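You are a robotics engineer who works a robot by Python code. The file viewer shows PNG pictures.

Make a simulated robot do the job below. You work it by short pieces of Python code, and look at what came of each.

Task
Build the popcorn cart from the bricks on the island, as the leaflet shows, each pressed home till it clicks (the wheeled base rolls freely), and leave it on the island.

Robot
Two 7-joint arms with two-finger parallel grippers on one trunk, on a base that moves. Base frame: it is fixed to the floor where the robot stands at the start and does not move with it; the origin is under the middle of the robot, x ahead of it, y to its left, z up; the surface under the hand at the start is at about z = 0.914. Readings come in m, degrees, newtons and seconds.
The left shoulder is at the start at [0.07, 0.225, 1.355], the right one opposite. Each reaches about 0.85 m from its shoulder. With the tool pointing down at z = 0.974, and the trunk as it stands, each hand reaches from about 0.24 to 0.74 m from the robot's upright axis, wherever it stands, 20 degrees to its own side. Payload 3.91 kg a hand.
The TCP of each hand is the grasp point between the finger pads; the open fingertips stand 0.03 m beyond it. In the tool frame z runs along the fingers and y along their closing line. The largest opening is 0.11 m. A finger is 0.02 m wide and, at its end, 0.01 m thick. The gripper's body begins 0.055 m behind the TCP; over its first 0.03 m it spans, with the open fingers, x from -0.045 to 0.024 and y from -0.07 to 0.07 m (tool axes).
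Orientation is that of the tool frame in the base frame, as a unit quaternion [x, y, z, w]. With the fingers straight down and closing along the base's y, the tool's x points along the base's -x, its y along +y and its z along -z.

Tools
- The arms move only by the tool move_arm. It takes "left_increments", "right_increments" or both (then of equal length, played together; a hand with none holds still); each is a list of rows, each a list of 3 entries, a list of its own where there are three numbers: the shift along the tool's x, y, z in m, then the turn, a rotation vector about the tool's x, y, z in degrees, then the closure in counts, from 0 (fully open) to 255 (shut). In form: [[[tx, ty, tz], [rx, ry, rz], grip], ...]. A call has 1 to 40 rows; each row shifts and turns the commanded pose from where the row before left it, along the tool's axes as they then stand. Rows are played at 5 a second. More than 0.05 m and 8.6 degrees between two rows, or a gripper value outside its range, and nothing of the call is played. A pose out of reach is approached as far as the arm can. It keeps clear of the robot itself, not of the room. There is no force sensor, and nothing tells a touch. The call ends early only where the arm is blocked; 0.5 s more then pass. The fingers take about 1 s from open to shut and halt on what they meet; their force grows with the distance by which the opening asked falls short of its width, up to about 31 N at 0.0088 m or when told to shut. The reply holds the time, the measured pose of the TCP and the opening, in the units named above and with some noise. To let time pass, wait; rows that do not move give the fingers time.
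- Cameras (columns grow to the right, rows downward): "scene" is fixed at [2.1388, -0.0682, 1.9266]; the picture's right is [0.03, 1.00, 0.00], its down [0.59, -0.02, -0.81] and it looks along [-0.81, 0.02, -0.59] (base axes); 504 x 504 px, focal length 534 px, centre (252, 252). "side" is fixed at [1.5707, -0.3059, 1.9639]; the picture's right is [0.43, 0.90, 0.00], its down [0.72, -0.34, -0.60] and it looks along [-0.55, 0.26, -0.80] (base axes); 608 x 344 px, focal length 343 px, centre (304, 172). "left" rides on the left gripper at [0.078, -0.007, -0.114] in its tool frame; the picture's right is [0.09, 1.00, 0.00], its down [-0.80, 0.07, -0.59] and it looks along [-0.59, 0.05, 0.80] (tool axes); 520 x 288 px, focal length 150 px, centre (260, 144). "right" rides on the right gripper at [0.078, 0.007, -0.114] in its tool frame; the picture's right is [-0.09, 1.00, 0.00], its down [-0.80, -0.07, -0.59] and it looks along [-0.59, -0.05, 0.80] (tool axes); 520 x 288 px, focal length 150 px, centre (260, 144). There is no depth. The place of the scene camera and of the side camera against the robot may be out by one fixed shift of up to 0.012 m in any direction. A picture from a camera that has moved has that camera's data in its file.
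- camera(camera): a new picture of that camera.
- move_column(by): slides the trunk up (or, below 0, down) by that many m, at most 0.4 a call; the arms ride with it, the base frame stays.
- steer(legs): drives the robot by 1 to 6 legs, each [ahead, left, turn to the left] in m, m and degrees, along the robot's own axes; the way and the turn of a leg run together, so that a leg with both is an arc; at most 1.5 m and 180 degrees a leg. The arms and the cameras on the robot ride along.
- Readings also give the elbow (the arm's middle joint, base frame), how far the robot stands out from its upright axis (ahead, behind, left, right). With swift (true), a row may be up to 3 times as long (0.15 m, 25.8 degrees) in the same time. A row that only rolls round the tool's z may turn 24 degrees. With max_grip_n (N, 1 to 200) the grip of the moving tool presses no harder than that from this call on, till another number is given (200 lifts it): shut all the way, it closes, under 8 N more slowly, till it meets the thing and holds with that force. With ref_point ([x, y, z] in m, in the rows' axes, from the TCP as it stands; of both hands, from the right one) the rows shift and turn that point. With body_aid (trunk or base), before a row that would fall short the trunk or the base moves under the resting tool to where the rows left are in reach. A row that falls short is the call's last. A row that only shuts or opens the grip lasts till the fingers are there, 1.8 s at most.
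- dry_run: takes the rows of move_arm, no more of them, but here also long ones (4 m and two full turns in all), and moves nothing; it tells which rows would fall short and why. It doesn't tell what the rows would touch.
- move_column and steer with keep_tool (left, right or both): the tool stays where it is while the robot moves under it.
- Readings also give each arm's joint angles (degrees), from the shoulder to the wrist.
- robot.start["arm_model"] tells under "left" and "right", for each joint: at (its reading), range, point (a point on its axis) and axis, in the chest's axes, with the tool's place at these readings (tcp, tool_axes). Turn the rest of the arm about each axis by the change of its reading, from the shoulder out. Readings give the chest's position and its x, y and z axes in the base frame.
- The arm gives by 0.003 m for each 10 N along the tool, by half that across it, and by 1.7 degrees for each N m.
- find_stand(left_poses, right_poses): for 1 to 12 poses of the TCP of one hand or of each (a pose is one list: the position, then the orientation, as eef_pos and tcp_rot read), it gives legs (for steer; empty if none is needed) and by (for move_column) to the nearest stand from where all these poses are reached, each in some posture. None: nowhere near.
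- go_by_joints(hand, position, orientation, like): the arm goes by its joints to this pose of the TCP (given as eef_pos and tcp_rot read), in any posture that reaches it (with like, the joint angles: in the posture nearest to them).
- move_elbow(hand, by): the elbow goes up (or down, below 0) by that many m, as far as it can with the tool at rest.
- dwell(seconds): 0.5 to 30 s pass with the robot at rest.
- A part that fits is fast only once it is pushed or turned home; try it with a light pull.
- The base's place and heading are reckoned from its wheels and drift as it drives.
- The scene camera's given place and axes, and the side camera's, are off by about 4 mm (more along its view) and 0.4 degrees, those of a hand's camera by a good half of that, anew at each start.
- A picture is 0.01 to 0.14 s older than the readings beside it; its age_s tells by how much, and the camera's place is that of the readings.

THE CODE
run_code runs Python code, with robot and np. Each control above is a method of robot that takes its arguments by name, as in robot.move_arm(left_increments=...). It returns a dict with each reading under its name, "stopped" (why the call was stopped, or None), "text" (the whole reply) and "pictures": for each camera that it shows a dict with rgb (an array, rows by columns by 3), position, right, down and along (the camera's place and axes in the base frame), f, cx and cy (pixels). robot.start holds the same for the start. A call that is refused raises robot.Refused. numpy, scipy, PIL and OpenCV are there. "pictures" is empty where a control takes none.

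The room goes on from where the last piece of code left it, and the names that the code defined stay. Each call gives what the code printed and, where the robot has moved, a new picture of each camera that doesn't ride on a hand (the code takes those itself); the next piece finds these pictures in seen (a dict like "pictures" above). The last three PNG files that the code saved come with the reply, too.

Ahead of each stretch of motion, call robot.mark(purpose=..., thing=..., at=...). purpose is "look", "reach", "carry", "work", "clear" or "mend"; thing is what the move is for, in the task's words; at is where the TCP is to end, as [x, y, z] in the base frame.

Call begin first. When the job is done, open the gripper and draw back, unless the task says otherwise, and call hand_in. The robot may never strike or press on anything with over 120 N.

Request:
begin()

```text
The code runs in /workdir/runs/start0.
clock: 0.0
left_eef_pos: [0.4994, 0.1116, 1.2466]
left_tcp_rot: [0.001, 1.0, 0.001, -0.001]
left_opening: 0.1101
left_joint angles: [126.5, 24.4, -111.9, 92.1, -83.7, 32.5, 153.1]
left_elbow: [0.2991, 0.3322, 1.5155]
right_eef_pos: [0.3846, -0.338, 1.3321]
right_tcp_rot: [0.0, 1.0, 0.001, 0.0]
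right_opening: 0.11
right_joint angles: [0.8, 140.6, 17.0, 113.4, -78.1, 51.9, 127.0]
right_elbow: [0.0858, -0.4098, 1.5895]
trunk travel left (down, up): [-0.85, 0.09]
robot x, y, heading: [-0.0027, 0.0028, -0.1]
stands out: [0.55, 0.265, 0.406, 0.491]
chest position: [0.0057, -0.0001, 1.3543]
chest axes: [[1.0, 0.0, -0.0036], [0.0, 1.0, 0.0008], [0.0036, -0.0008, 1.0]]
at 0 s; pictures: scene, side
```

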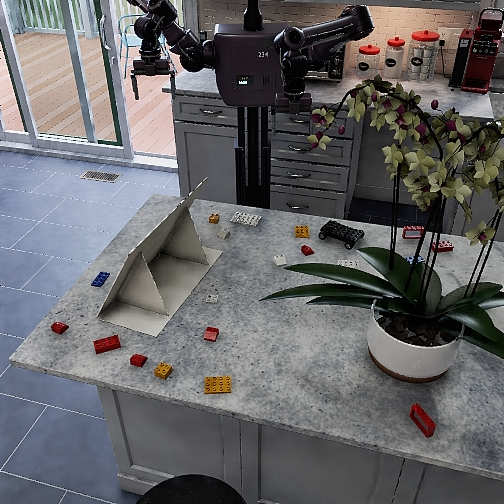

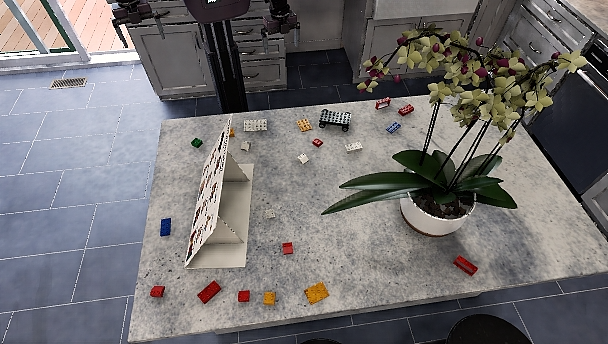

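```python
from PIL import Image
import os, json
print(os.getcwd())
print({k:(v if k!='pictures' else None) for k,v in robot.start.items()})
P={}
for c in ['scene','side','left','right']:
    r=robot.camera(camera=c)
    p=r['pictures'][c]; P[c]=p
    print(c,{k:v for k,v in p.items() if k!='rgb'})
    Image.fromarray(p['rgb']).save(f'{c}0.png')
def up(img,s,box=None):
    im=Image.fromarray(img)
    if box: im=im.crop(box)
    return im.resize((int(im.width*s),int(im.height*s)),Image.LANCZOS)
up(P['left']['rgb'],2.5).save('a.png');up(P['right']['rgb'],2.5).save('b.png');up(P['side']['rgb'],3,(120,70,520,344)).save('c.png')
```

```text
/workdir/runs/start0
{'stopped': None, 'text': 'clock: 0.0\nleft_eef_pos: [0.4994, 0.1116, 1.2466]\nleft_tcp_rot: [0.001, 1.0, 0.001, -0.001]\nleft_opening: 0.1101\nleft_joint angles: [126.5, 24.4, -111.9, 92.1, -83.7, 32.5, 153.1]\nleft_elbow: [0.2991, 0.3322, 1.5155]\nright_eef_pos: [0.3846, -0.338, 1.3321]\nright_tcp_rot: [0.0, 1.0, 0.001, 0.0]\nright_opening: 0.11\nright_joint angles: [0.8, 140.6, 17.0, 113.4, -78.1, 51.9, 127.0]\nright_elbow: [0.0858, -0.4098, 1.5895]\ntrunk travel left (down, up): [-0.85, 0.09]\nrobot x, y, heading: [-0.0027, 0.0028, -0.1]\nstands out: [0.55, 0.265, 0.406, 0.491]\nchest position: [0.0057, -0.0001, 1.3543]\nchest axes: [[1.0, 0.0, -0.0036], [0.0, 1.0, 0.0008], [0.0036, -0.0008, 1.0]]', 'clock': 0.0, 'left_eef_pos': [0.4994, 0.1116, 1.2466], 'left_tcp_rot': [0.001, 1.0, 0.001, -0.001], 'left_opening': 0.1101, 'left_joint angles': [126.5, 24.4, -111.9, 92.1, -83.7, 32.5, 153.1], 'left_elbow': [0.2991, 0.3322, 1.5155], 'right_eef_pos': [0.3846, -0.338, 1.3321], 'right_tcp_rot': [0.0, 1.0, 0.001, 0.0], 'right_opening': 0.11, 'right_joint angles': [0.8, 140.6, 17.0, 113.4, -78.1, 51.9, 127.0], 'right_elbow':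 [0.0858, -0.4098, 1.5895], 'trunk travel left (down, up)': [-0.85, 0.09], 'robot x, y, heading': [-0.0027, 0.0028, -0.1], 'stands out': [0.55, 0.265, 0.406, 0.491], 'chest position': [0.0057, -0.0001, 1.3543], 'chest axes': [[1.0, 0.0, -0.0036], [0.0, 1.0, 0.0008], [0.0036, -0.0008, 1.0]], 'pictures': None, 'arm_model': {'left': {'at': [126.48, 24.38, -111.86, 92.07, -83.72, 32.46, 153.09], 'range': [[-66.0, 170.0], [-23.0, 147.0], [-147.0, 147.0], [2.0, 144.0], [-84.0, 84.0], [-115.0, 115.0], [-172.0, 172.0]], 'point': [[0.0651, 0.1561, 0.0003], [0.0651, 0.2261, 0.0002], [0.1309, 0.2633, 0.0492], [0.2948, 0.3332, 0.162], [0.4532, 0.0958, 0.1475], [0.4894, 0.114, 0.0845], [0.4898, 0.114, 0.0295]], 'axis': [[0.0, -1.0, 0.0008], [-0.5974, 0.0007, 0.8019], [-0.7304, -0.4133, -0.5438], [0.4312, 0.3385, -0.8364], [-0.7491, -0.3824, -0.5409], [-0.4528, 0.8916, -0.0033], [-0.0059, 0.0007, 1.0]], 'slides': [False, False, False, False, False, False, False], 'tcp': [0.4906, 0.1139, -0.1055], 'tool_axes': [[-1.0, -0.0002, -0.0059], [-0.0002, 1.0, -0.0007], [0.0059, -0.0007, -1.0]]}, 'right': {'at': [0.8, 140.6, 16.99, 113.38, -78.13, 51.92, 126.96], 'range': [[-66.0, 170.0], [-23.0, 147.0], [-147.0, 147.0], [2.0, 144.0], [-84.0, 84.0], [-115.0, 115.0], [-172.0, 172.0]], 'point': [[0.0651, -0.1539, 0.0006], [0.0651, -0.2239, 0.0006], [0.0639, -0.2809, 0.0702], [0.0801, -0.4096, 0.2366], [0.3383, -0.2886, 0.2178], [0.3741, -0.3358, 0.1718], [0.3744, -0.3358, 0.1168]], 'axis': [[0.0, -1.0, 0.0008], [-0.9998, 0.0, -0.0175], [-0.0135, -0.6341, 0.7731], [-0.3028, 0.7395, 0.6012], [0.3657, -0.4924, 0.7898], [0.799, 0.6014, 0.0049], [0.0066, -0.0005, -1.0]], 'slides': [False, False, False, False, False, False, False], 'tcp': [0.3753, -0.3359, -0.0182], 'tool_axes': [[-1.0, -0.0001, -0.0066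], [-0.0001, 1.0, -0.0006], [0.0066, -0.0005, -1.0]]}}}
scene {'position': array([ 2.1388, -0.0682,  1.9266]), 'right': array([0.0293, 0.9996, 0.    ]), 'down': array([ 0.5906, -0.0173, -0.8068]), 'along': array([-0.8065,  0.0236, -0.5908]), 'f': 533.6, 'cx': 252.0, 'cy': 252.0, 'age_s': 0.097}
side {'position': array([ 1.5707, -0.3059,  1.9639]), 'right': array([0.4267, 0.9044, 0.    ]), 'down': array([ 0.7202, -0.3398, -0.6048]), 'along': array([-0.547 ,  0.2581, -0.7963]), 'f': 343.2, 'cx': 304.0, 'cy': 172.0, 'age_s': 0.093}
left {'position': array([0.4218, 0.1046, 1.3608]), 'right': array([-0.0877,  0.9961,  0.0031]), 'down': array([0.8019, 0.0687, 0.5935]), 'along': array([ 0.591 ,  0.0545, -0.8048]), 'f': 149.8, 'cx': 260.0, 'cy': 144.0, 'age_s': 0.098}
right {'position': array([ 0.3067, -0.3301,  1.4458]), 'right': array([8.640e-02, 9.962e-01, 4.000e-04]), 'down': array([ 0.8016, -0.0697,  0.5938]), 'along': array([ 0.5916, -0.0509, -0.8046]), 'f': 149.8, 'cx': 260.0, 'cy': 144.0, 'age_s': 0.107}
at 0 s; pictures: a.png, b.png, c.png
```

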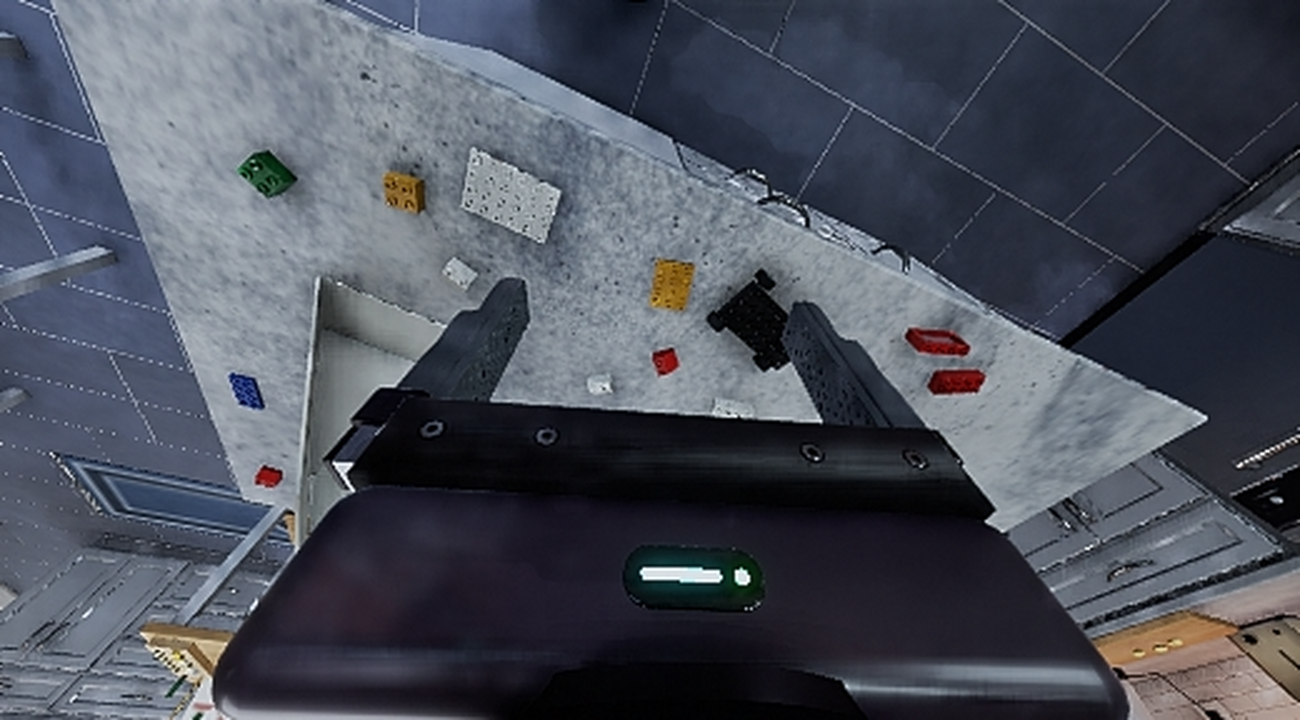

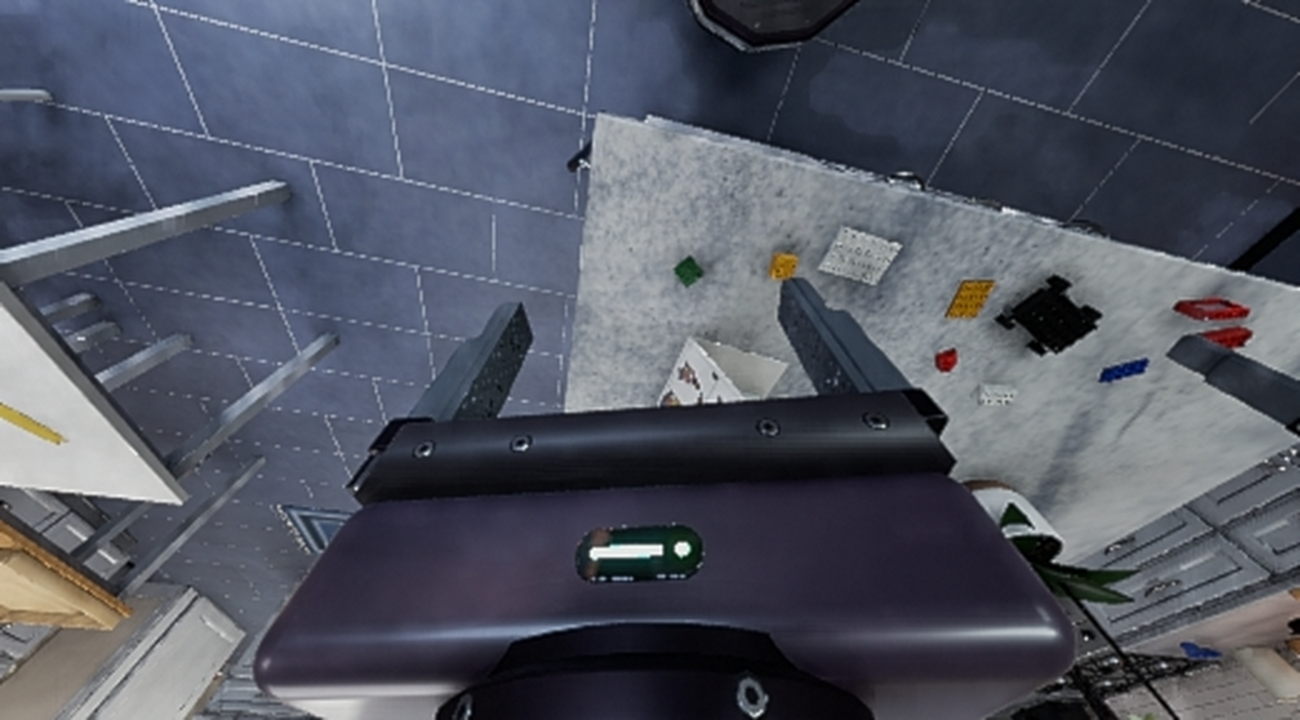

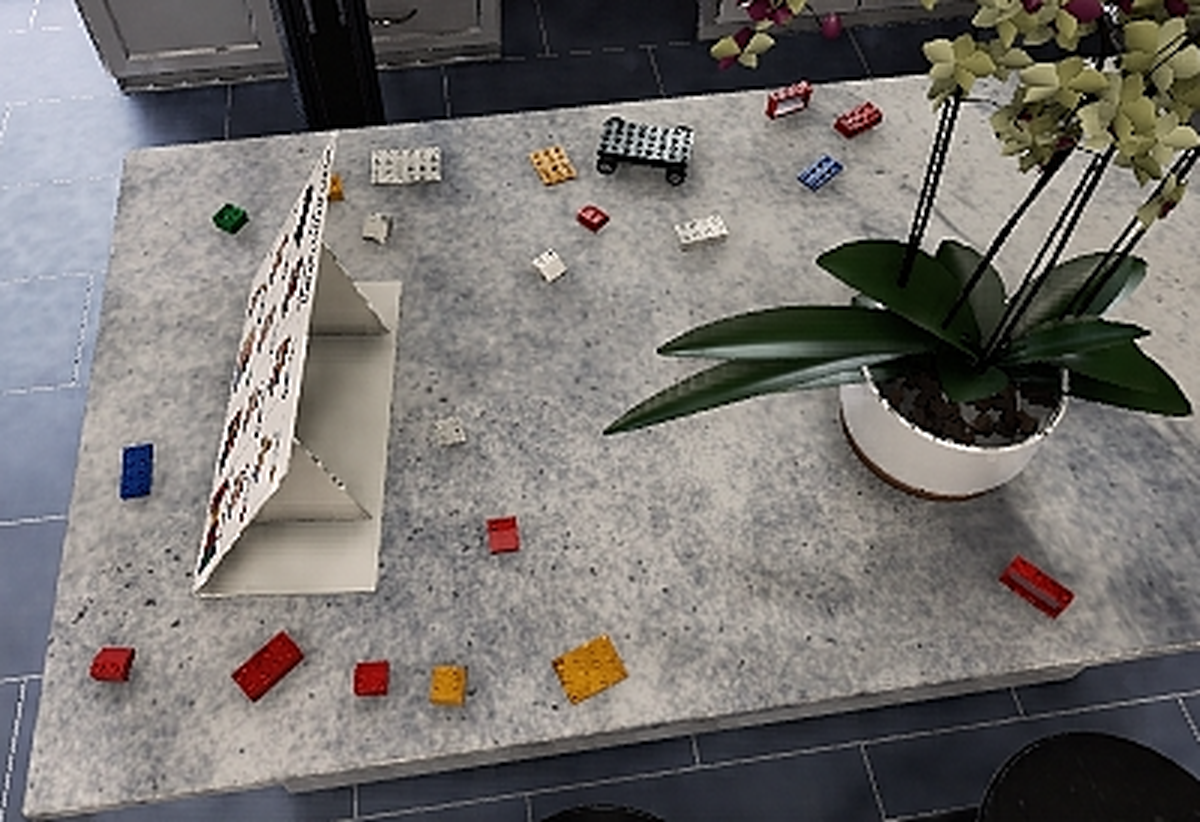

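```python
import cv2
from scipy.spatial.transform import Rotation as Rot
np.set_printoptions(precision=4,suppress=True,linewidth=160)
ZT=0.914
def ray(p,u,v):
    d=p['along']+p['right']*(u-p['cx'])/p['f']+p['down']*(v-p['cy'])/p['f']
    return d/np.linalg.norm(d)
def hit(p,u,v,z=ZT):
    d=ray(p,u,v); return p['position']+d*(z-p['position'][2])/d[2]
def proj(p,X):
    X=np.asarray(X,float)-p['position']
    z=X@p['along']
    return np.stack([p['cx']+p['f']*(X@p['right'])/z,p['cy']+p['f']*(X@p['down'])/z],-1)
def tri(obs):
    A=np.zeros((3,3));b=np.zeros(3)
    for p,u,v in obs:
        d=ray(p,u,v);M=np.eye(3)-np.outer(d,d);A+=M;b+=M@p['position']
    X=np.linalg.solve(A,b)
    return X,[np.round(proj(p,X)-[u,v],1) for p,u,v in obs]
def ortho(p,x0,x1,y0,y1,res=0.001,z=ZT,grid=0.1,img=None):
    # image up = +x, image left = +y
    xs=np.arange(x1,x0,-res);ys=np.arange(y1,y0,-res)
    X,Y=np.meshgrid(xs,ys,indexing='ij')
    uv=proj(p,np.stack([X,Y,np.full_like(X,z)],-1)).astype(np.float32)
    o=cv2.remap(p['rgb'] if img is None else img,uv[...,0]-0.5,uv[...,1]-0.5,cv2.INTER_CUBIC)
    if grid:
        for x in np.arange(np.ceil(x0/grid)*grid,x1,grid):
            r=int(round((x1-x)/res)); cv2.line(o,(0,r),(8,r),(255,0,255),1); cv2.putText(o,f'{x:.2f}',(10,r+4),0,0.4,(255,0,255),1)
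            for y in np.arange(np.ceil(y0/grid)*grid,y1,grid):
                c=int(round((y1-y)/res)); cv2.drawMarker(o,(c,r),(255,0,255),cv2.MARKER_CROSS,5,1)
        for y in np.arange(np.ceil(y0/grid)*grid,y1,grid):
            c=int(round((y1-y)/res)); cv2.putText(o,f'{y:.2f}',(c-15,12),0,0.4,(255,0,255),1)
    return o
Image.fromarray(ortho(P['scene'],0.2,1.3,-0.7,0.7)).save('a.png')
Image.fromarray(ortho(P['side'],0.2,1.3,-0.7,0.7)).save('b.png')
up(P['scene']['rgb'],3,(0,170,504,450)).save('c.png')
```

```text
at 0 s; pictures: a.png, b.png, c.png
```

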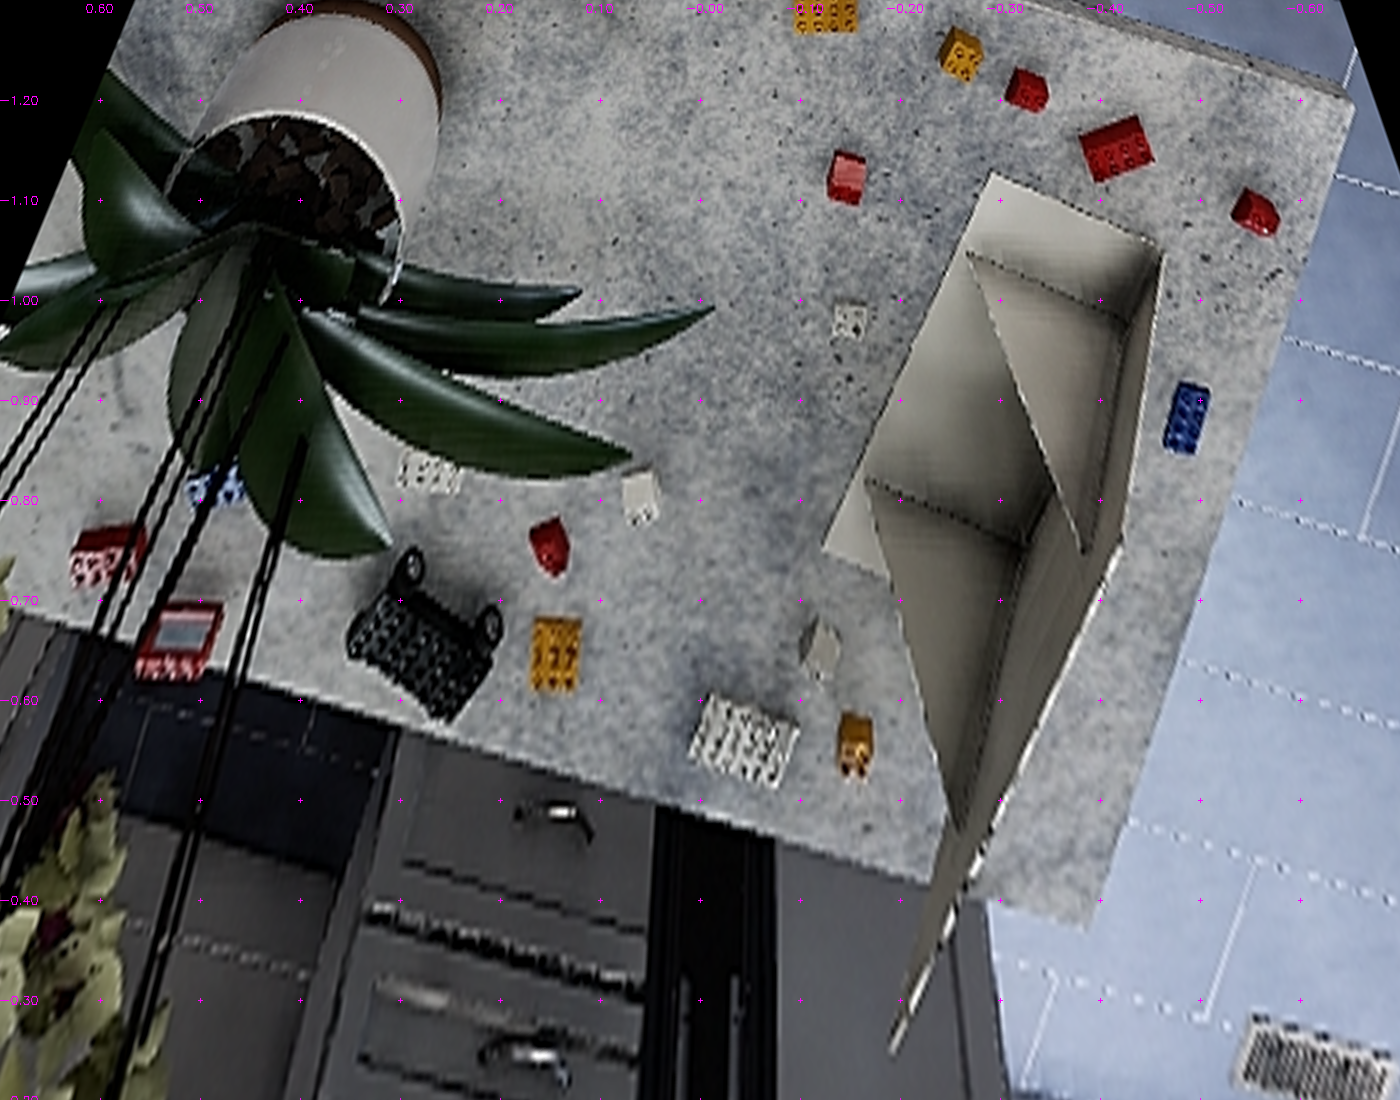

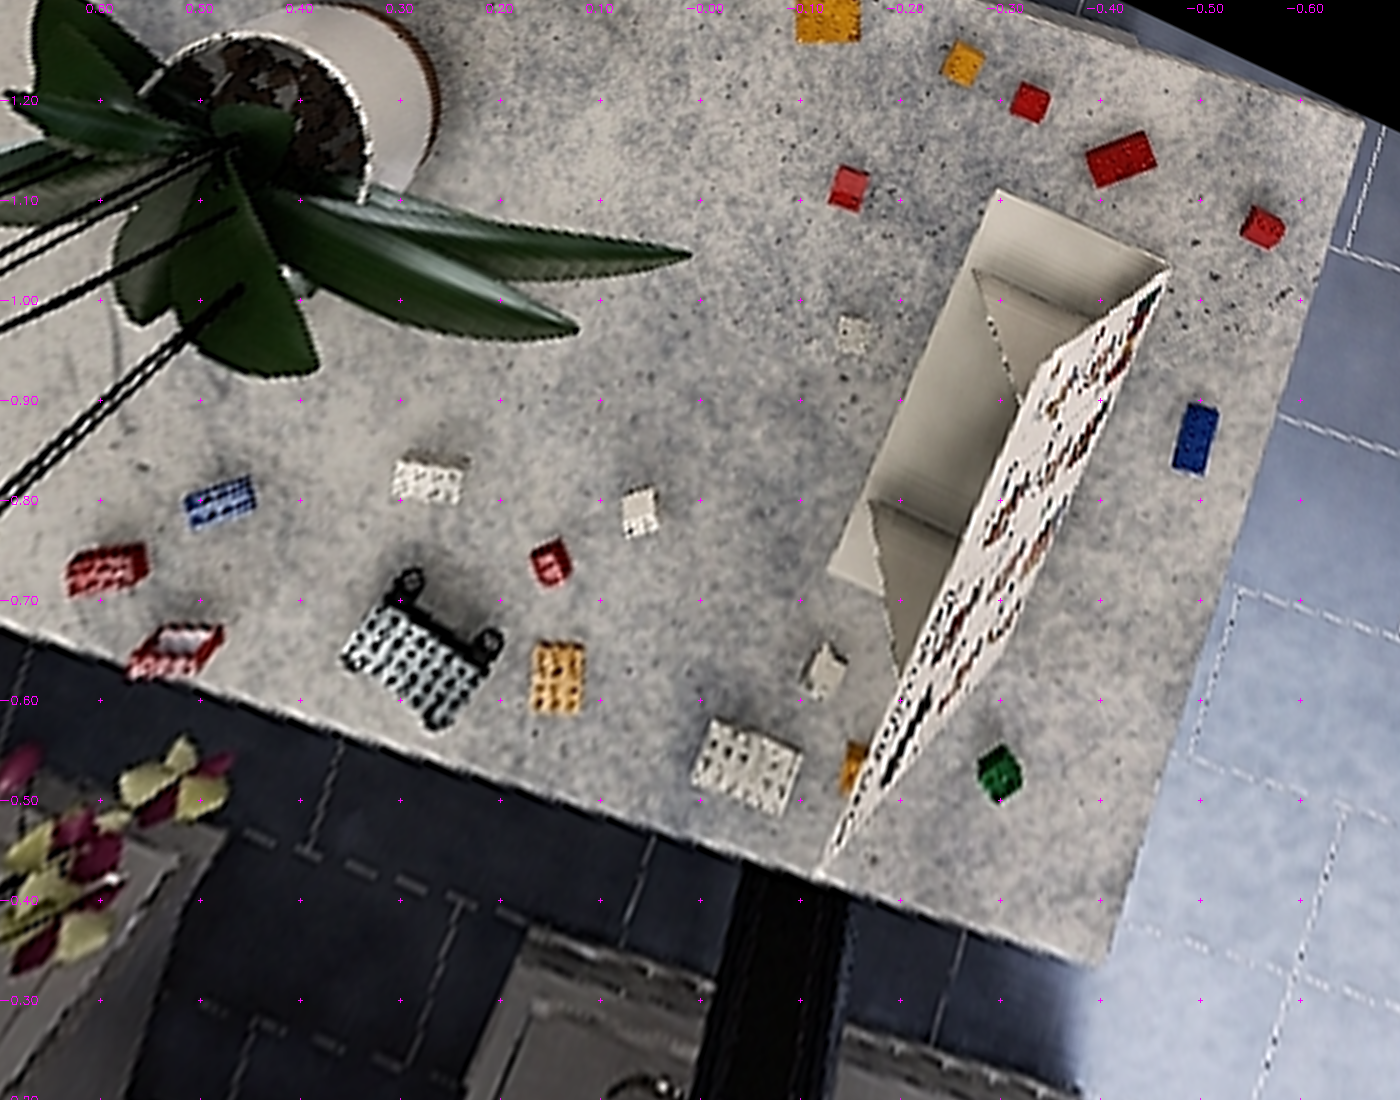

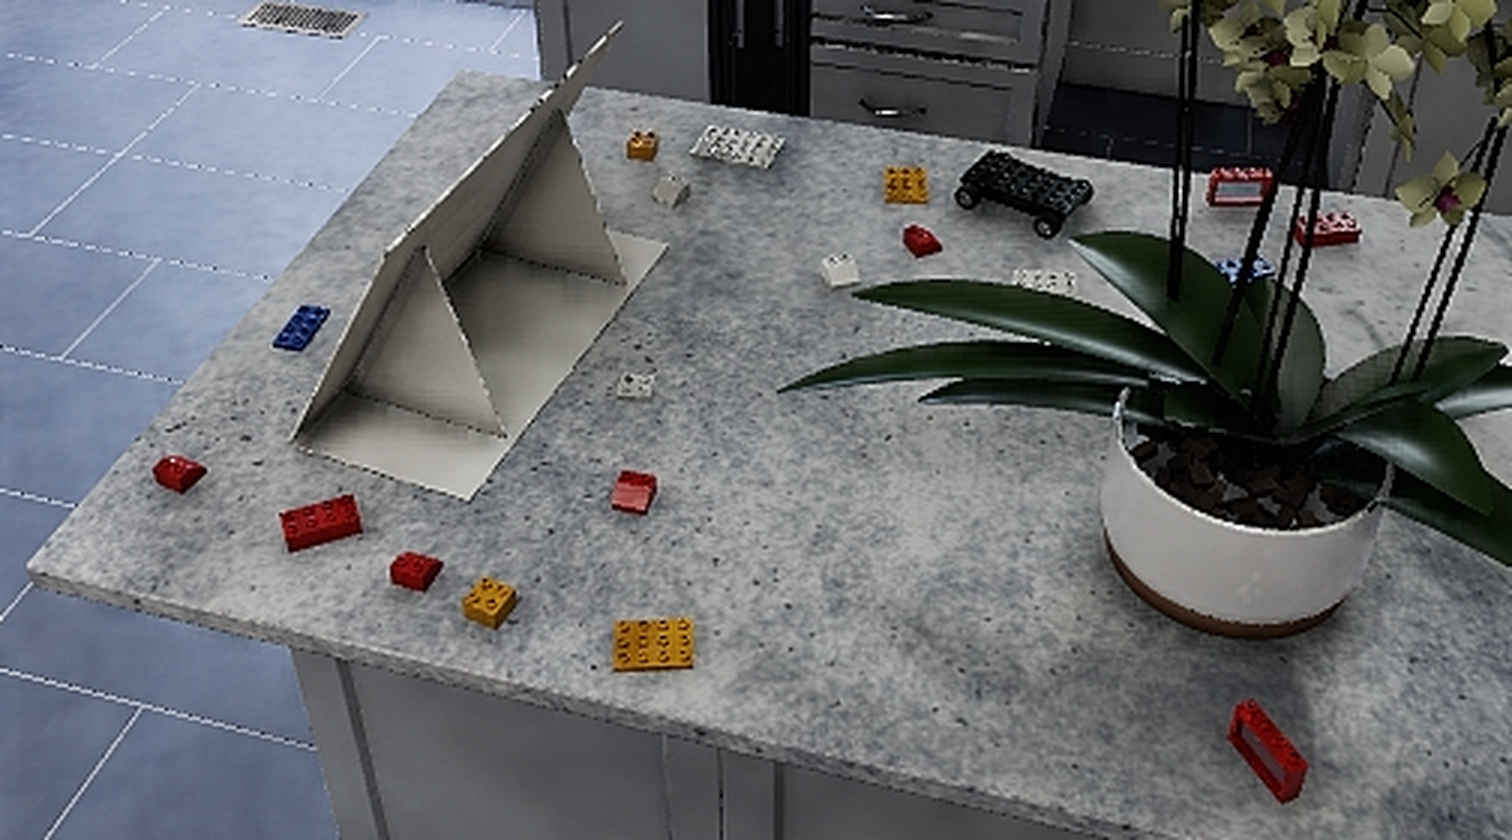

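```python
S,D,L,R=P['scene'],P['side'],P['left'],P['right']
for nm,o in {'topfar':[(S,206.7,177.3),(D,231.7,114)],'topnear':[(S,128.3,255),(D,215,229.3)],'botnear':[(S,97,316.7),(D,185,268.3)],
  'islandcorner':[(S,153,193.5),(D,162,120.5),(R,598/2.5,115/2.5)],'ic2':[(S,9,360),(D,128,341.5)],
  'leafbot':[(R,692/2.5,338/2.5),(L,318/2.5,277/2.5)],
  'white46':[(S,246.3,218.3),(D,255.5,125.3),(L,511/2.5,195/2.5),(R,860/2.5,255/2.5)],
  'yellow':[(S,302,231.7),(D,304,125),(L,672/2.5,285/2.5),(R,970/2.5,299/2.5)],
  'leaftip':[(S,259.7,299.7),(D,321.7,214)],'leaftip2':[(S,284,267.7),(D,339,186.7)],
  }.items():
    print(nm,*tri(o))
up(P['side']['rgb'],6,(175,105,245,275)).save('a.png')
```

```text
topfar [ 0.6812 -0.1617  1.1476] [array([ 0.8, -0.7]), array([-0.6,  0.7])]
topnear [ 1.0861 -0.3373  1.1536] [array([ 0.6, -0.3]), array([-0.4,  0.4])]
botnear [ 1.0245 -0.4721  0.894 ] [array([-0.3,  0.1]), array([ 0.2, -0.2])]
islandcorner [ 0.33   -0.399   0.8992] [array([-0.5, -2.1]), array([1.8, 1.7]), array([-1.1, -0.7])]
ic2 [ 1.1625 -0.6762  0.875 ] [array([-0.5,  0. ]), array([ 0.4, -0.3])]
leafbot [ 0.6516 -0.2896  0.9224] [array([ 0. , -0.1]), array([-0. ,  0.2])]
white46 [ 0.5356 -0.0421  0.9084] [array([-0.2, -1.7]), array([1.2, 0.9]), array([-0.1, -0.3]), array([-1. , -0.2])]
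yellow [0.6254 0.1486 0.9099] [array([ 0.4, -2.3]), array([1.8, 0.9]), array([-1.2, -1.3]), array([-1.2,  0.2])]
leaftip [ 1.0893 -0.0165  1.0037] [array([ 0.3, -0.3]), array([-0.2,  0.2])]
leaftip2 [1.0737 0.0459 1.097 ] [array([ 0.7, -0.6]), array([-0.4,  0.6])]
at 0 s; pictures: a.png
```

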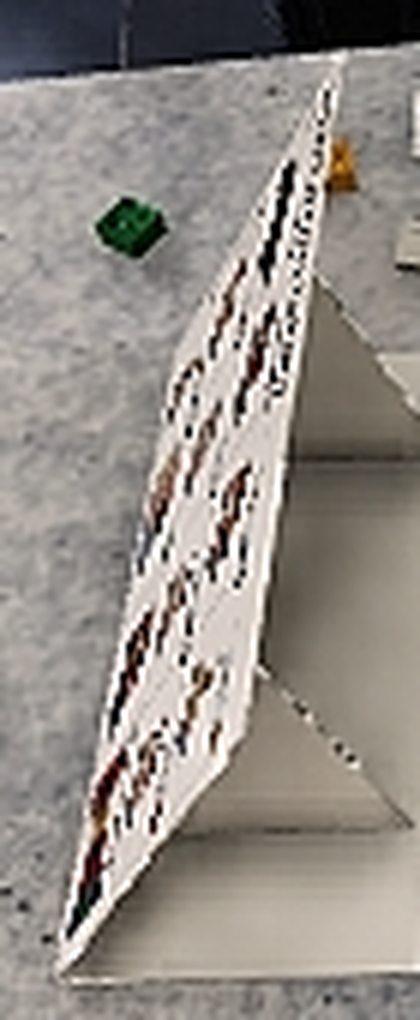

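```python
Image.fromarray(ortho(P['right'],-0.3,2.0,-2.2,0.6,res=0.0025,z=0.0,grid=0.5)).save('a.png')
Image.fromarray(ortho(P['side'],-1.0,2.0,-2.2,1.6,res=0.003,z=0.0,grid=0.5)).save('b.png')
Image.fromarray(ortho(P['scene'],-1.5,2.0,-2.2,1.6,res=0.003,z=0.0,grid=0.5)).save('c.png')
for z in (0.72,0.76): print(hit(R,187/2.5,500/2.5,z),hit(R,0,285/2.5,z))
print(hit(R,285/2.5,190/2.5,0),hit(R,335/2.5,340/2.5,0),hit(R,190/2.5,342/2.5,0))
LC=np.array([0.872,-0.315,1.04]); 
ex=np.array([0.405,-0.176,0]);ex/=np.linalg.norm(ex)
nh=np.array([ex[1],-ex[0],0]); 
lean=np.radians(28); ln=nh*np.cos(lean)+np.array([0,0,1])*np.sin(lean); eu=np.cross(ln,ex)
print(ex,nh,ln,eu)
CAM={'left':np.array([0.078,-0.007,-0.114]),'right':np.array([0.078,0.007,-0.114])}
def viewpose(campos,zdir,xhint,hand='right'):
    z=zdir/np.linalg.norm(zdir); x=xhint-z*(xhint@z); x/=np.linalg.norm(x); y=np.cross(z,x)
    M=np.stack([x,y,z],1)
    return campos-M@CAM[hand],Rot.from_matrix(M)
for sgn in (1,-1):
    a=np.radians(17)
    xh=sgn*eu
    z=-ln*np.cos(a)+xh*np.sin(a)
    p,r=viewpose(LC+0.26*ln,z,xh)
    print(sgn,p,r.as_quat())
    print(robot.find_stand(right_poses=[list(p)+list(r.as_quat())])['text'])
```

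```text
[ 1.2831 -1.9589  0.72  ] [ 0.5275 -1.717   0.72  ]
[ 1.2293 -1.8691  0.76  ] [ 0.5153 -1.6405  0.76  ]
[ 0.4998 -1.6624 -0.    ] [ 1.1295 -1.8596  0.    ] [ 1.0819 -2.5348  0.    ]
[ 0.9171 -0.3986  0.    ] [-0.3986 -0.9171  0.    ] [-0.3519 -0.8098  0.4695] [0.1871 0.4306 0.8829]
1 [ 0.8128 -0.4338  1.0637] [ 0.6453  0.4231  0.5319 -0.3488]
legs: [[0.075, -0.3, 0.0], [0.0, 0.0, 30.0]]
by: -0.1
-1 [ 0.841  -0.4038  1.1366] [-0.5066  0.7726  0.2099  0.32  ]
legs: [[0.15, -0.075, 0.0], [0.0, 0.0, 30.0]]
by: -0.1
at 0 s; pictures: scene, side, a.png, b.png, c.png
```

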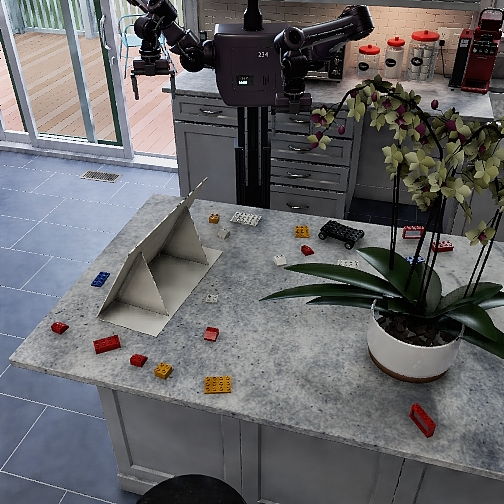

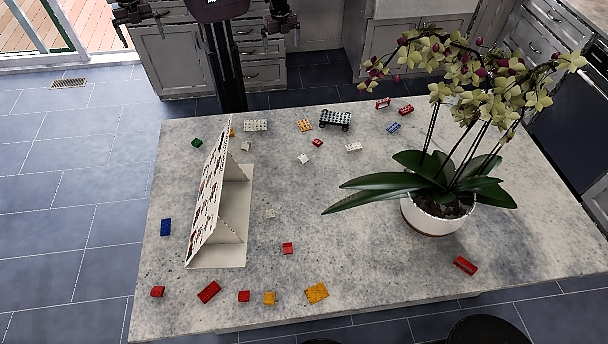

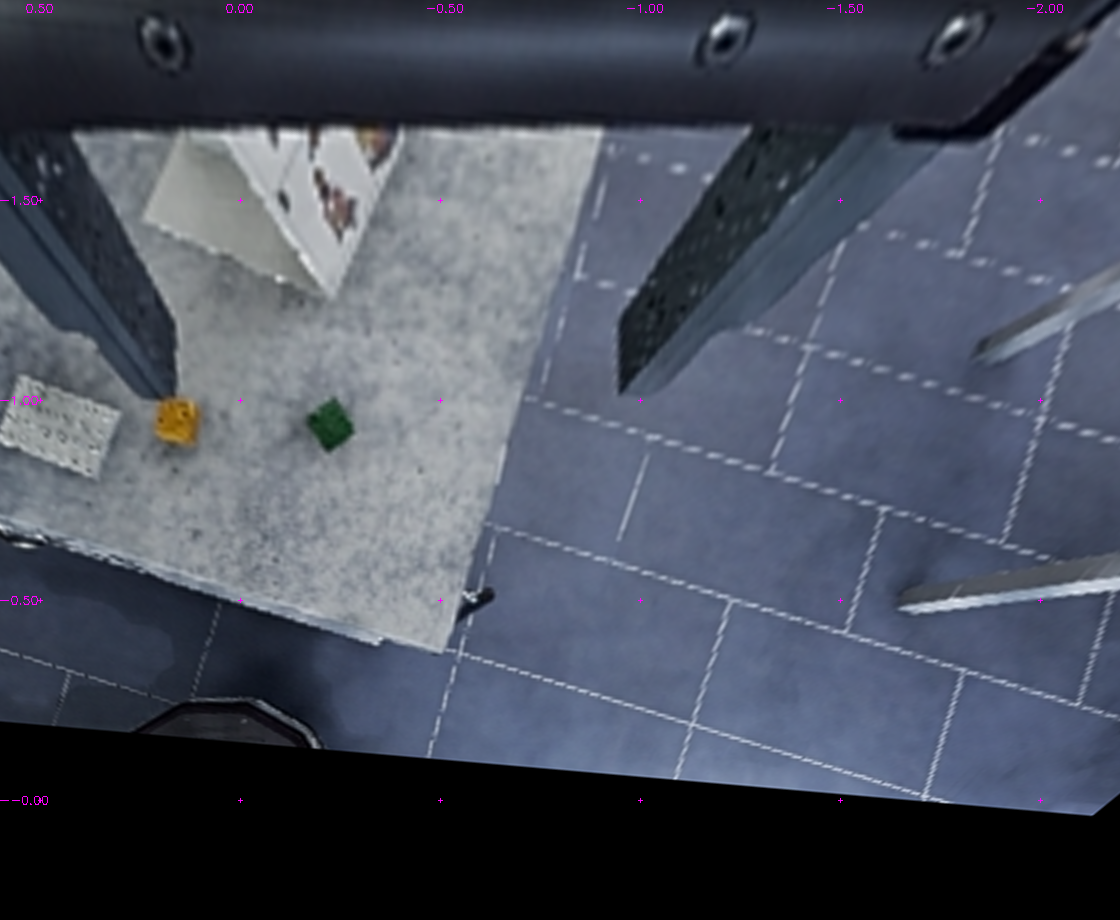

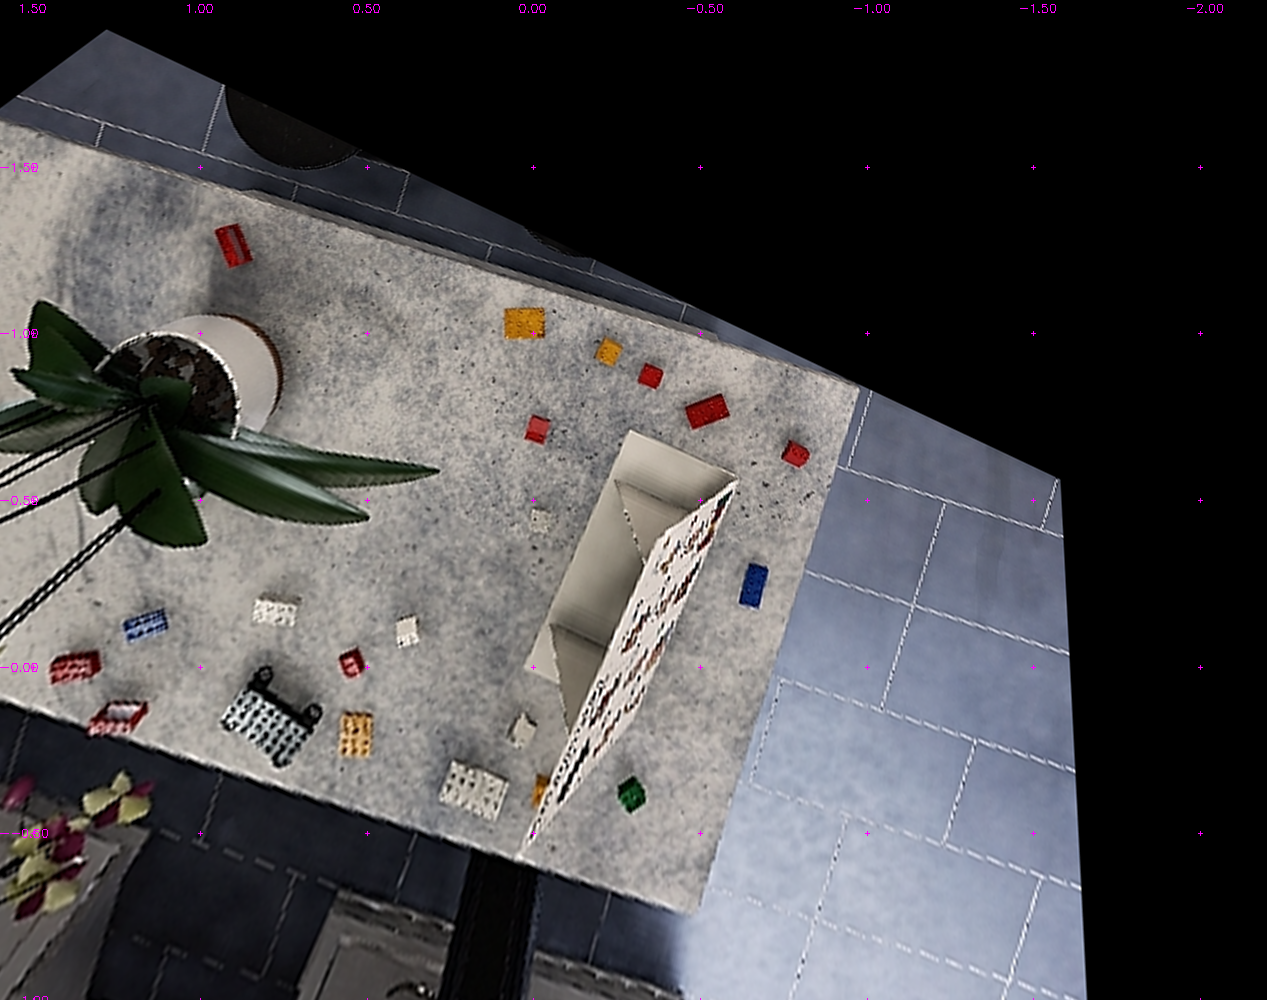

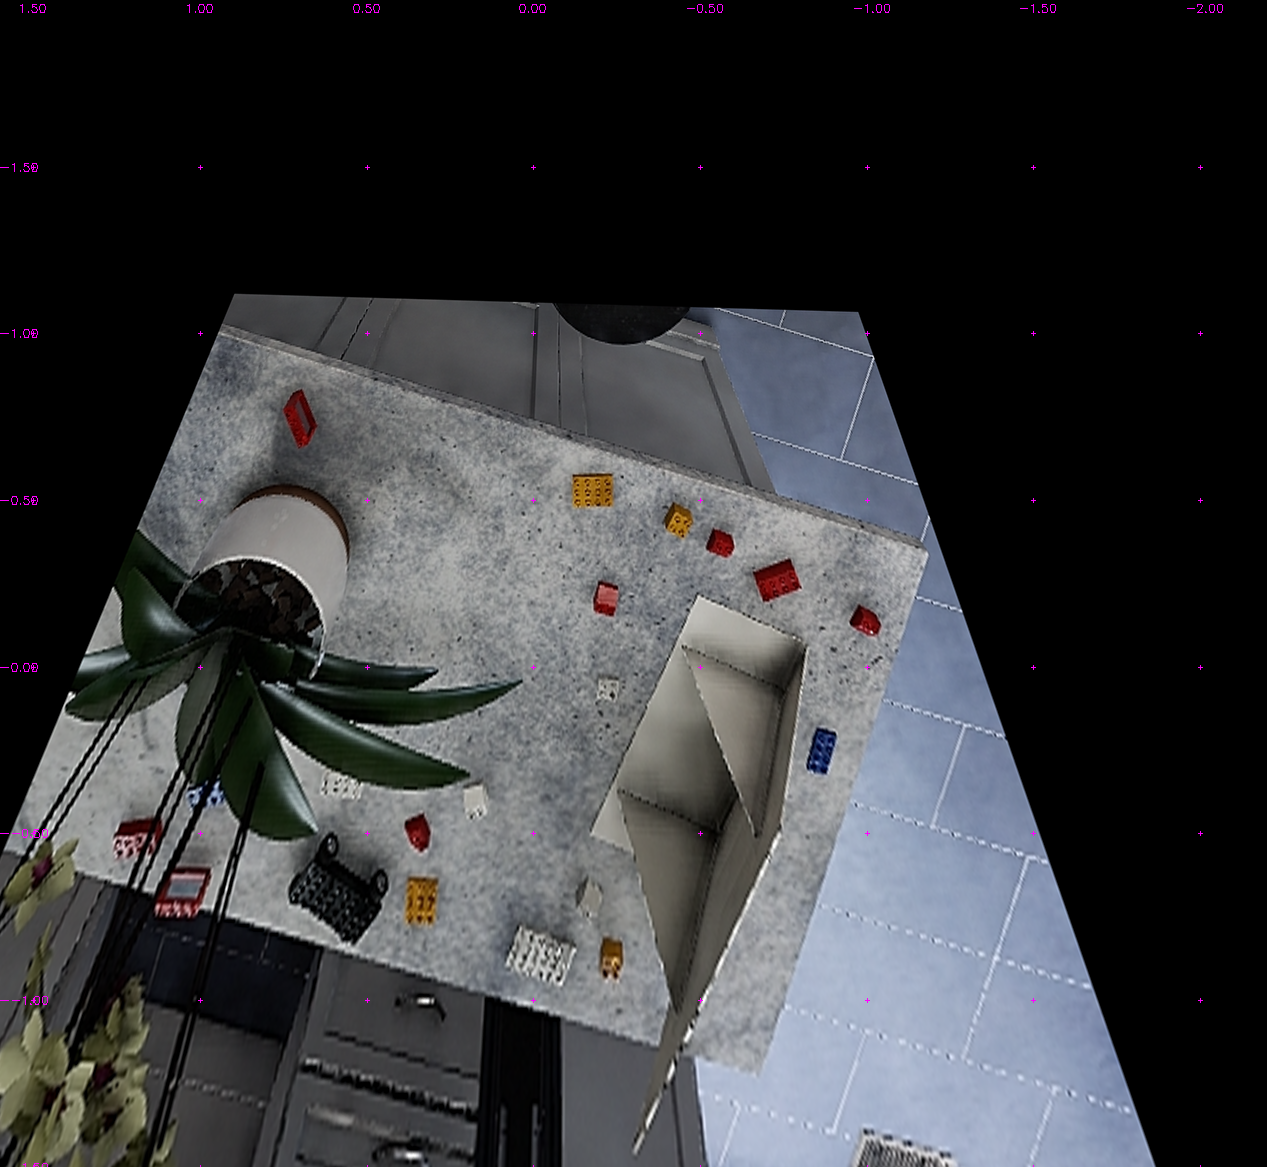

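```python
from scipy.optimize import least_squares
from scipy.spatial.transform import Slerp
AM=robot.start['arm_model']
def rodr(a,t):
    a=np.asarray(a,float);a=a/np.linalg.norm(a);K=np.array([[0,-a[2],a[1]],[a[2],0,-a[0]],[-a[1],a[0],0]])
    return np.eye(3)+np.sin(t)*K+(1-np.cos(t))*K@K
def fk(hand,q,pts=False):
    m=AM[hand];Rm=np.eye(3);t=np.zeros(3);pp=[]
    for i in range(7):
        pt=np.array(m['point'][i]);pp.append(Rm@pt+t)
        Ri=rodr(m['axis'][i],np.radians(q[i]-m['at'][i]))
        t=t+Rm@(pt-Ri@pt);Rm=Rm@Ri
    p=Rm@np.array(m['tcp'])+t;M=Rm@np.array(m['tool_axes']).T
    return (p,M,pp) if pts else (p,M)
def chest(x,y,h,z=1.3543):
    Rz=rodr([0,0,1],np.radians(h));return np.array([x,y,z])+Rz@np.array([0.008,-0.003,0]),Rz
def ik(hand,p,M,ch,q0=None,w=0.0002):
    c,Rc=ch;pl=Rc.T@(np.asarray(p)-c);Ml=Rc.T@M
    rg=np.array(AM[hand]['range']);q0=np.clip(np.array(AM[hand]['at'] if q0 is None else q0,float),rg[:,0]+2.01,rg[:,1]-2.01)
    def f(q):
        a,B=fk(hand,q)
        return np.r_[(a-pl)*10,Rot.from_matrix(Ml.T@B).as_rotvec(),w*np.radians(q-q0)]
    s=least_squares(f,q0,bounds=(rg[:,0]+2,rg[:,1]-2),max_nfev=60)
    return s.x,np.linalg.norm(s.fun[:3])/10,np.degrees(np.linalg.norm(s.fun[3:6]))
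ST=dict(robot.start)
def upd(r):
    for k,v in r.items():
        if k not in('pictures','text'): ST[k]=v
    return r
def pose(hand): return np.array(ST[hand+'_eef_pos']),Rot.from_quat(ST[hand+'_tcp_rot'])
CMD={h:pose(h) for h in('left','right')};GR={'left':0,'right':0}
def mkrows(start,wps,step=0.04,ang=8.0):
    # wps: list of (pos,Rot,grip[,step]) ; straight segments
    p,r=start;rows=[];g0=None
    for w in wps:
        p1,r1,g=np.array(w[0],float),w[1],w[2];st=w[3] if len(w)>3 else step
        rv=(r.inv()*r1).as_rotvec()
        n=int(max(1,np.ceil(np.linalg.norm(p1-p)/st-1e-6),np.ceil(np.degrees(np.linalg.norm(rv))/ang-1e-6)))
        pa,ra=p,r
        for i in range(1,n+1):
            pi=p+(p1-p)*i/n;ri=r*Rot.from_rotvec(rv*i/n)
            rows.append([ra.inv().apply(pi-pa).tolist(),np.degrees((ra.inv()*ri).as_rotvec()).tolist(),int(g)]);pa,ra=pi,ri
        p,r=p1,r1
    return rows
def wp2(p,r): return list(map(float,p))+list(map(float,r.as_quat()))
def vp(target,d,sgn=1,a=17,dirv=None,hand='right'):
    n=ln if dirv is None else np.array(dirv)/np.linalg.norm(dirv)
    xh=sgn*eu;xh=xh-n*(xh@n);xh/=np.linalg.norm(xh);a=np.radians(a)
    return viewpose(target+d*n,-n*np.cos(a)+xh*np.sin(a),xh,hand)
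rng=np.random.default_rng(0)
def ikmulti(hand,p,M,ch,n=8):
    rg=np.array(AM[hand]['range']);out=[]
    for i in range(n):
        q0=None if i==0 else rng.uniform(rg[:,0],rg[:,1])
        q,e,ea=ik(hand,p,M,ch,q0)
        if e<0.002 and ea<1: out.append(q)
    return out
for stand in [(0.1,-0.55,30),(0.2,-0.7,45),(0.45,-0.85,60),(0.6,-0.9,73)]:
  for sgn in (1,-1):
    s=''
    for tg,d in [(LC,0.27),(LC-0.1*ex,0.19),(LC+0.1*ex,0.19)]:
        p,r=vp(tg,d,sgn);sol=ikmulti('right',p,r.as_matrix(),chest(*stand),5)
        s+=f' {len(sol)} {np.round(sol[0]) if sol else None}'
    print(stand,sgn,s)
```

```text
(0.1, -0.55, 30) 1  3 [ 32.  -4.  50.  67. -76. -37. 170.] 5 [ 19.  -8.  25.  74. -55. -23. 170.] 3 [ 67.  11. 113.  12.  19. -57.  45.]
(0.1, -0.55, 30) -1  4 [-64. 140.  35.  77.  -9.  20. 110.] 2 [ 40.  -2.  11.  70. -59. -64.  18.] 0 None
(0.2, -0.7, 45) 1  4 [ 16. -20.  47.  95. -63. -35. 170.] 2 [  5. -12.  12.  90. -30. -20. 170.] 5 [ 28.   5.  33.  60. -50. -17. 170.]
(0.2, -0.7, 45) -1  2 [-53. 137.  28.  97. -14.  -0. 123.] 2 [ 85.  40. -94.  86. -39. -19. 105.] 3 [  94.   43. -113.   60.  -27.   12.   97.]
(0.45, -0.85, 60) 1  4 [-20. -10. -13. 117.   5. -19. 165.] 4 [ -5. -17. -22.  92.  18. -10. 161.] 2 [ -4. -12.  11.  99. -16. -18. 170.]
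(0.45, -0.85, 60) -1  5 [-63. 145.  55. 114. -47. -29. 156.] 2 [ 25. -17. -28.  88.  54. -66. -34.] 4 [-61. 145.  37.  98. -24. -17. 141.]
(0.6, -0.9, 73) 1  2 [-23. -14. -31. 114.  33.  -7. 155.] 3 [  77.    6. -127.   86.   12.  -87.  -64.] 2 [-16. -21.  -1. 108.   5. -11. 159.]
(0.6, -0.9, 73) -1  3 [ 30.  24. -48. 118.  19. -94.  38.] 3 [ 117.   -8. -135.   86.  -51.  -14. -169.] 3 [-63. 145.  45. 109. -44. -31. 163.]
at 0 s; pictures: none, as the robot has not moved
```

```python
def base(): return np.array(ST['robot x, y, heading'],float)
def legs_to(pts,start=None):
    c=base() if start is None else np.array(start,float);out=[]
    for t in pts:
        t=np.array(t,float);th=np.radians(t[2]-c[2]);d=t[:2]-c[:2]
        a=np.radians(c[2])+th/2;s=np.sinc(th/2/np.pi)
        v=np.array([np.cos(a)*d[0]+np.sin(a)*d[1],-np.sin(a)*d[0]+np.cos(a)*d[1]])/s
        out.append([float(v[0]),float(v[1]),float(np.degrees(th))]);c=t
    return out
def sync():
    for h in('left','right'): CMD[h]=pose(h)
def brief(r):
    print({k:r[k] for k in r if k in('stopped','clock','left_eef_pos','right_eef_pos','left_opening','right_opening','robot x, y, heading','left_joint angles','right_joint angles','left_tcp_rot','right_tcp_rot','chest position')})
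p,r=vp(LC,0.25,-1)
robot.mark(purpose='look',thing='leaflet',at=p.tolist())
lg=legs_to([(0.02,-0.58,25),(0.36,-0.82,55)]);print(lg)
rr=upd(robot.steer(legs=lg));print(rr['text']);sync()
print(robot.dry_run(right_increments=mkrows(CMD['right'],[(p,r,0)]))['text'])
```

```text
[[-0.10431032880960107, -0.5786046422468236, 25.1], [0.10740883407887952, -0.407032136190229, 29.999999999999996]]
clock: 6.7
left_eef_pos: [0.5619, -0.3606, 1.2452]
left_tcp_rot: [-0.473, 0.881, 0.001, -0.002]
left_opening: 0.1101
left_joint angles: [126.4, 24.2, -111.9, 91.9, -83.8, 32.5, 153.0]
left_elbow: [0.267, -0.4044, 1.5129]
right_eef_pos: [0.873, -0.7048, 1.3333]
right_tcp_rot: [-0.473, 0.881, 0.0, -0.002]
right_opening: 0.11
right_joint angles: [0.7, 140.6, 16.9, 113.3, -78.2, 52.0, 126.9]
right_elbow: [0.7645, -0.9928, 1.5904]
trunk travel left (down, up): [-0.85, 0.09]
robot x, y, heading: [0.375, -0.8355, 56.6]
stands out: [0.551, 0.265, 0.404, 0.492]
chest position: [0.3814, -0.8354, 1.3547]
chest axes: [[0.5539, 0.8326, -0.0039], [-0.8326, 0.5539, 0.0016], [0.0035, 0.0024, 1.0]]
every row is in reach
at 7 s; pictures: scene, side
```

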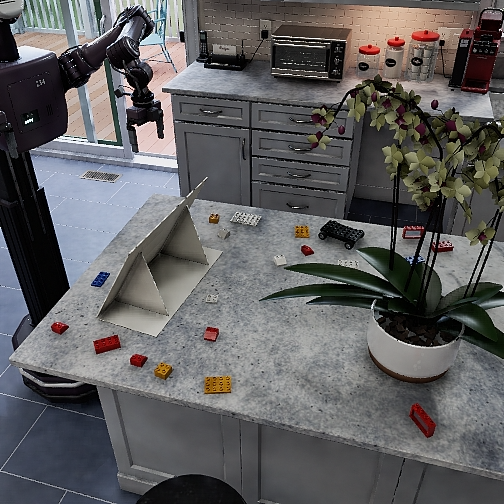

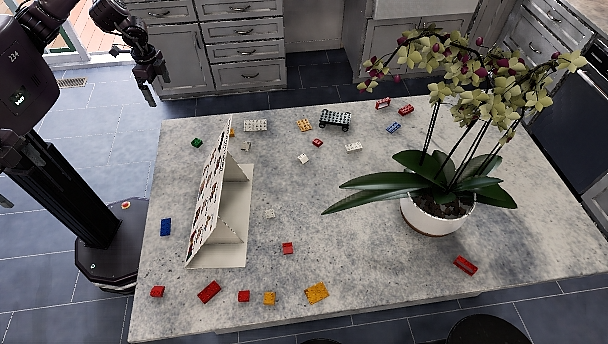

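```python
import pickle
LOG=[]
def cam(c,n=1):
    ims=[]
    for i in range(n):
        r=upd(robot.camera(camera=c));p=r['pictures'][c];ims.append(p['rgb'].astype(np.float32))
    p=dict(p);p['rgb']=np.clip(np.mean(ims,0)+0.5,0,255).astype(np.uint8);p['cam']=c;p['st']=dict(ST);LOG.append(p);p['id']=len(LOG)-1
    return p
L1=cam('left',4);R1=cam('right',4)
up(L1['rgb'],2.5).save('a.png');up(R1['rgb'],2.5).save('b.png')
print(ST['clock'])
a=robot.camera(camera='right')['pictures']['right']['rgb'].astype(float);b=robot.camera(camera='right')['pictures']['right']['rgb'].astype(float)
print(np.std(a-b))
```

```text
6.7
7.241117474075737
at 7 s; pictures: a.png, b.png
```

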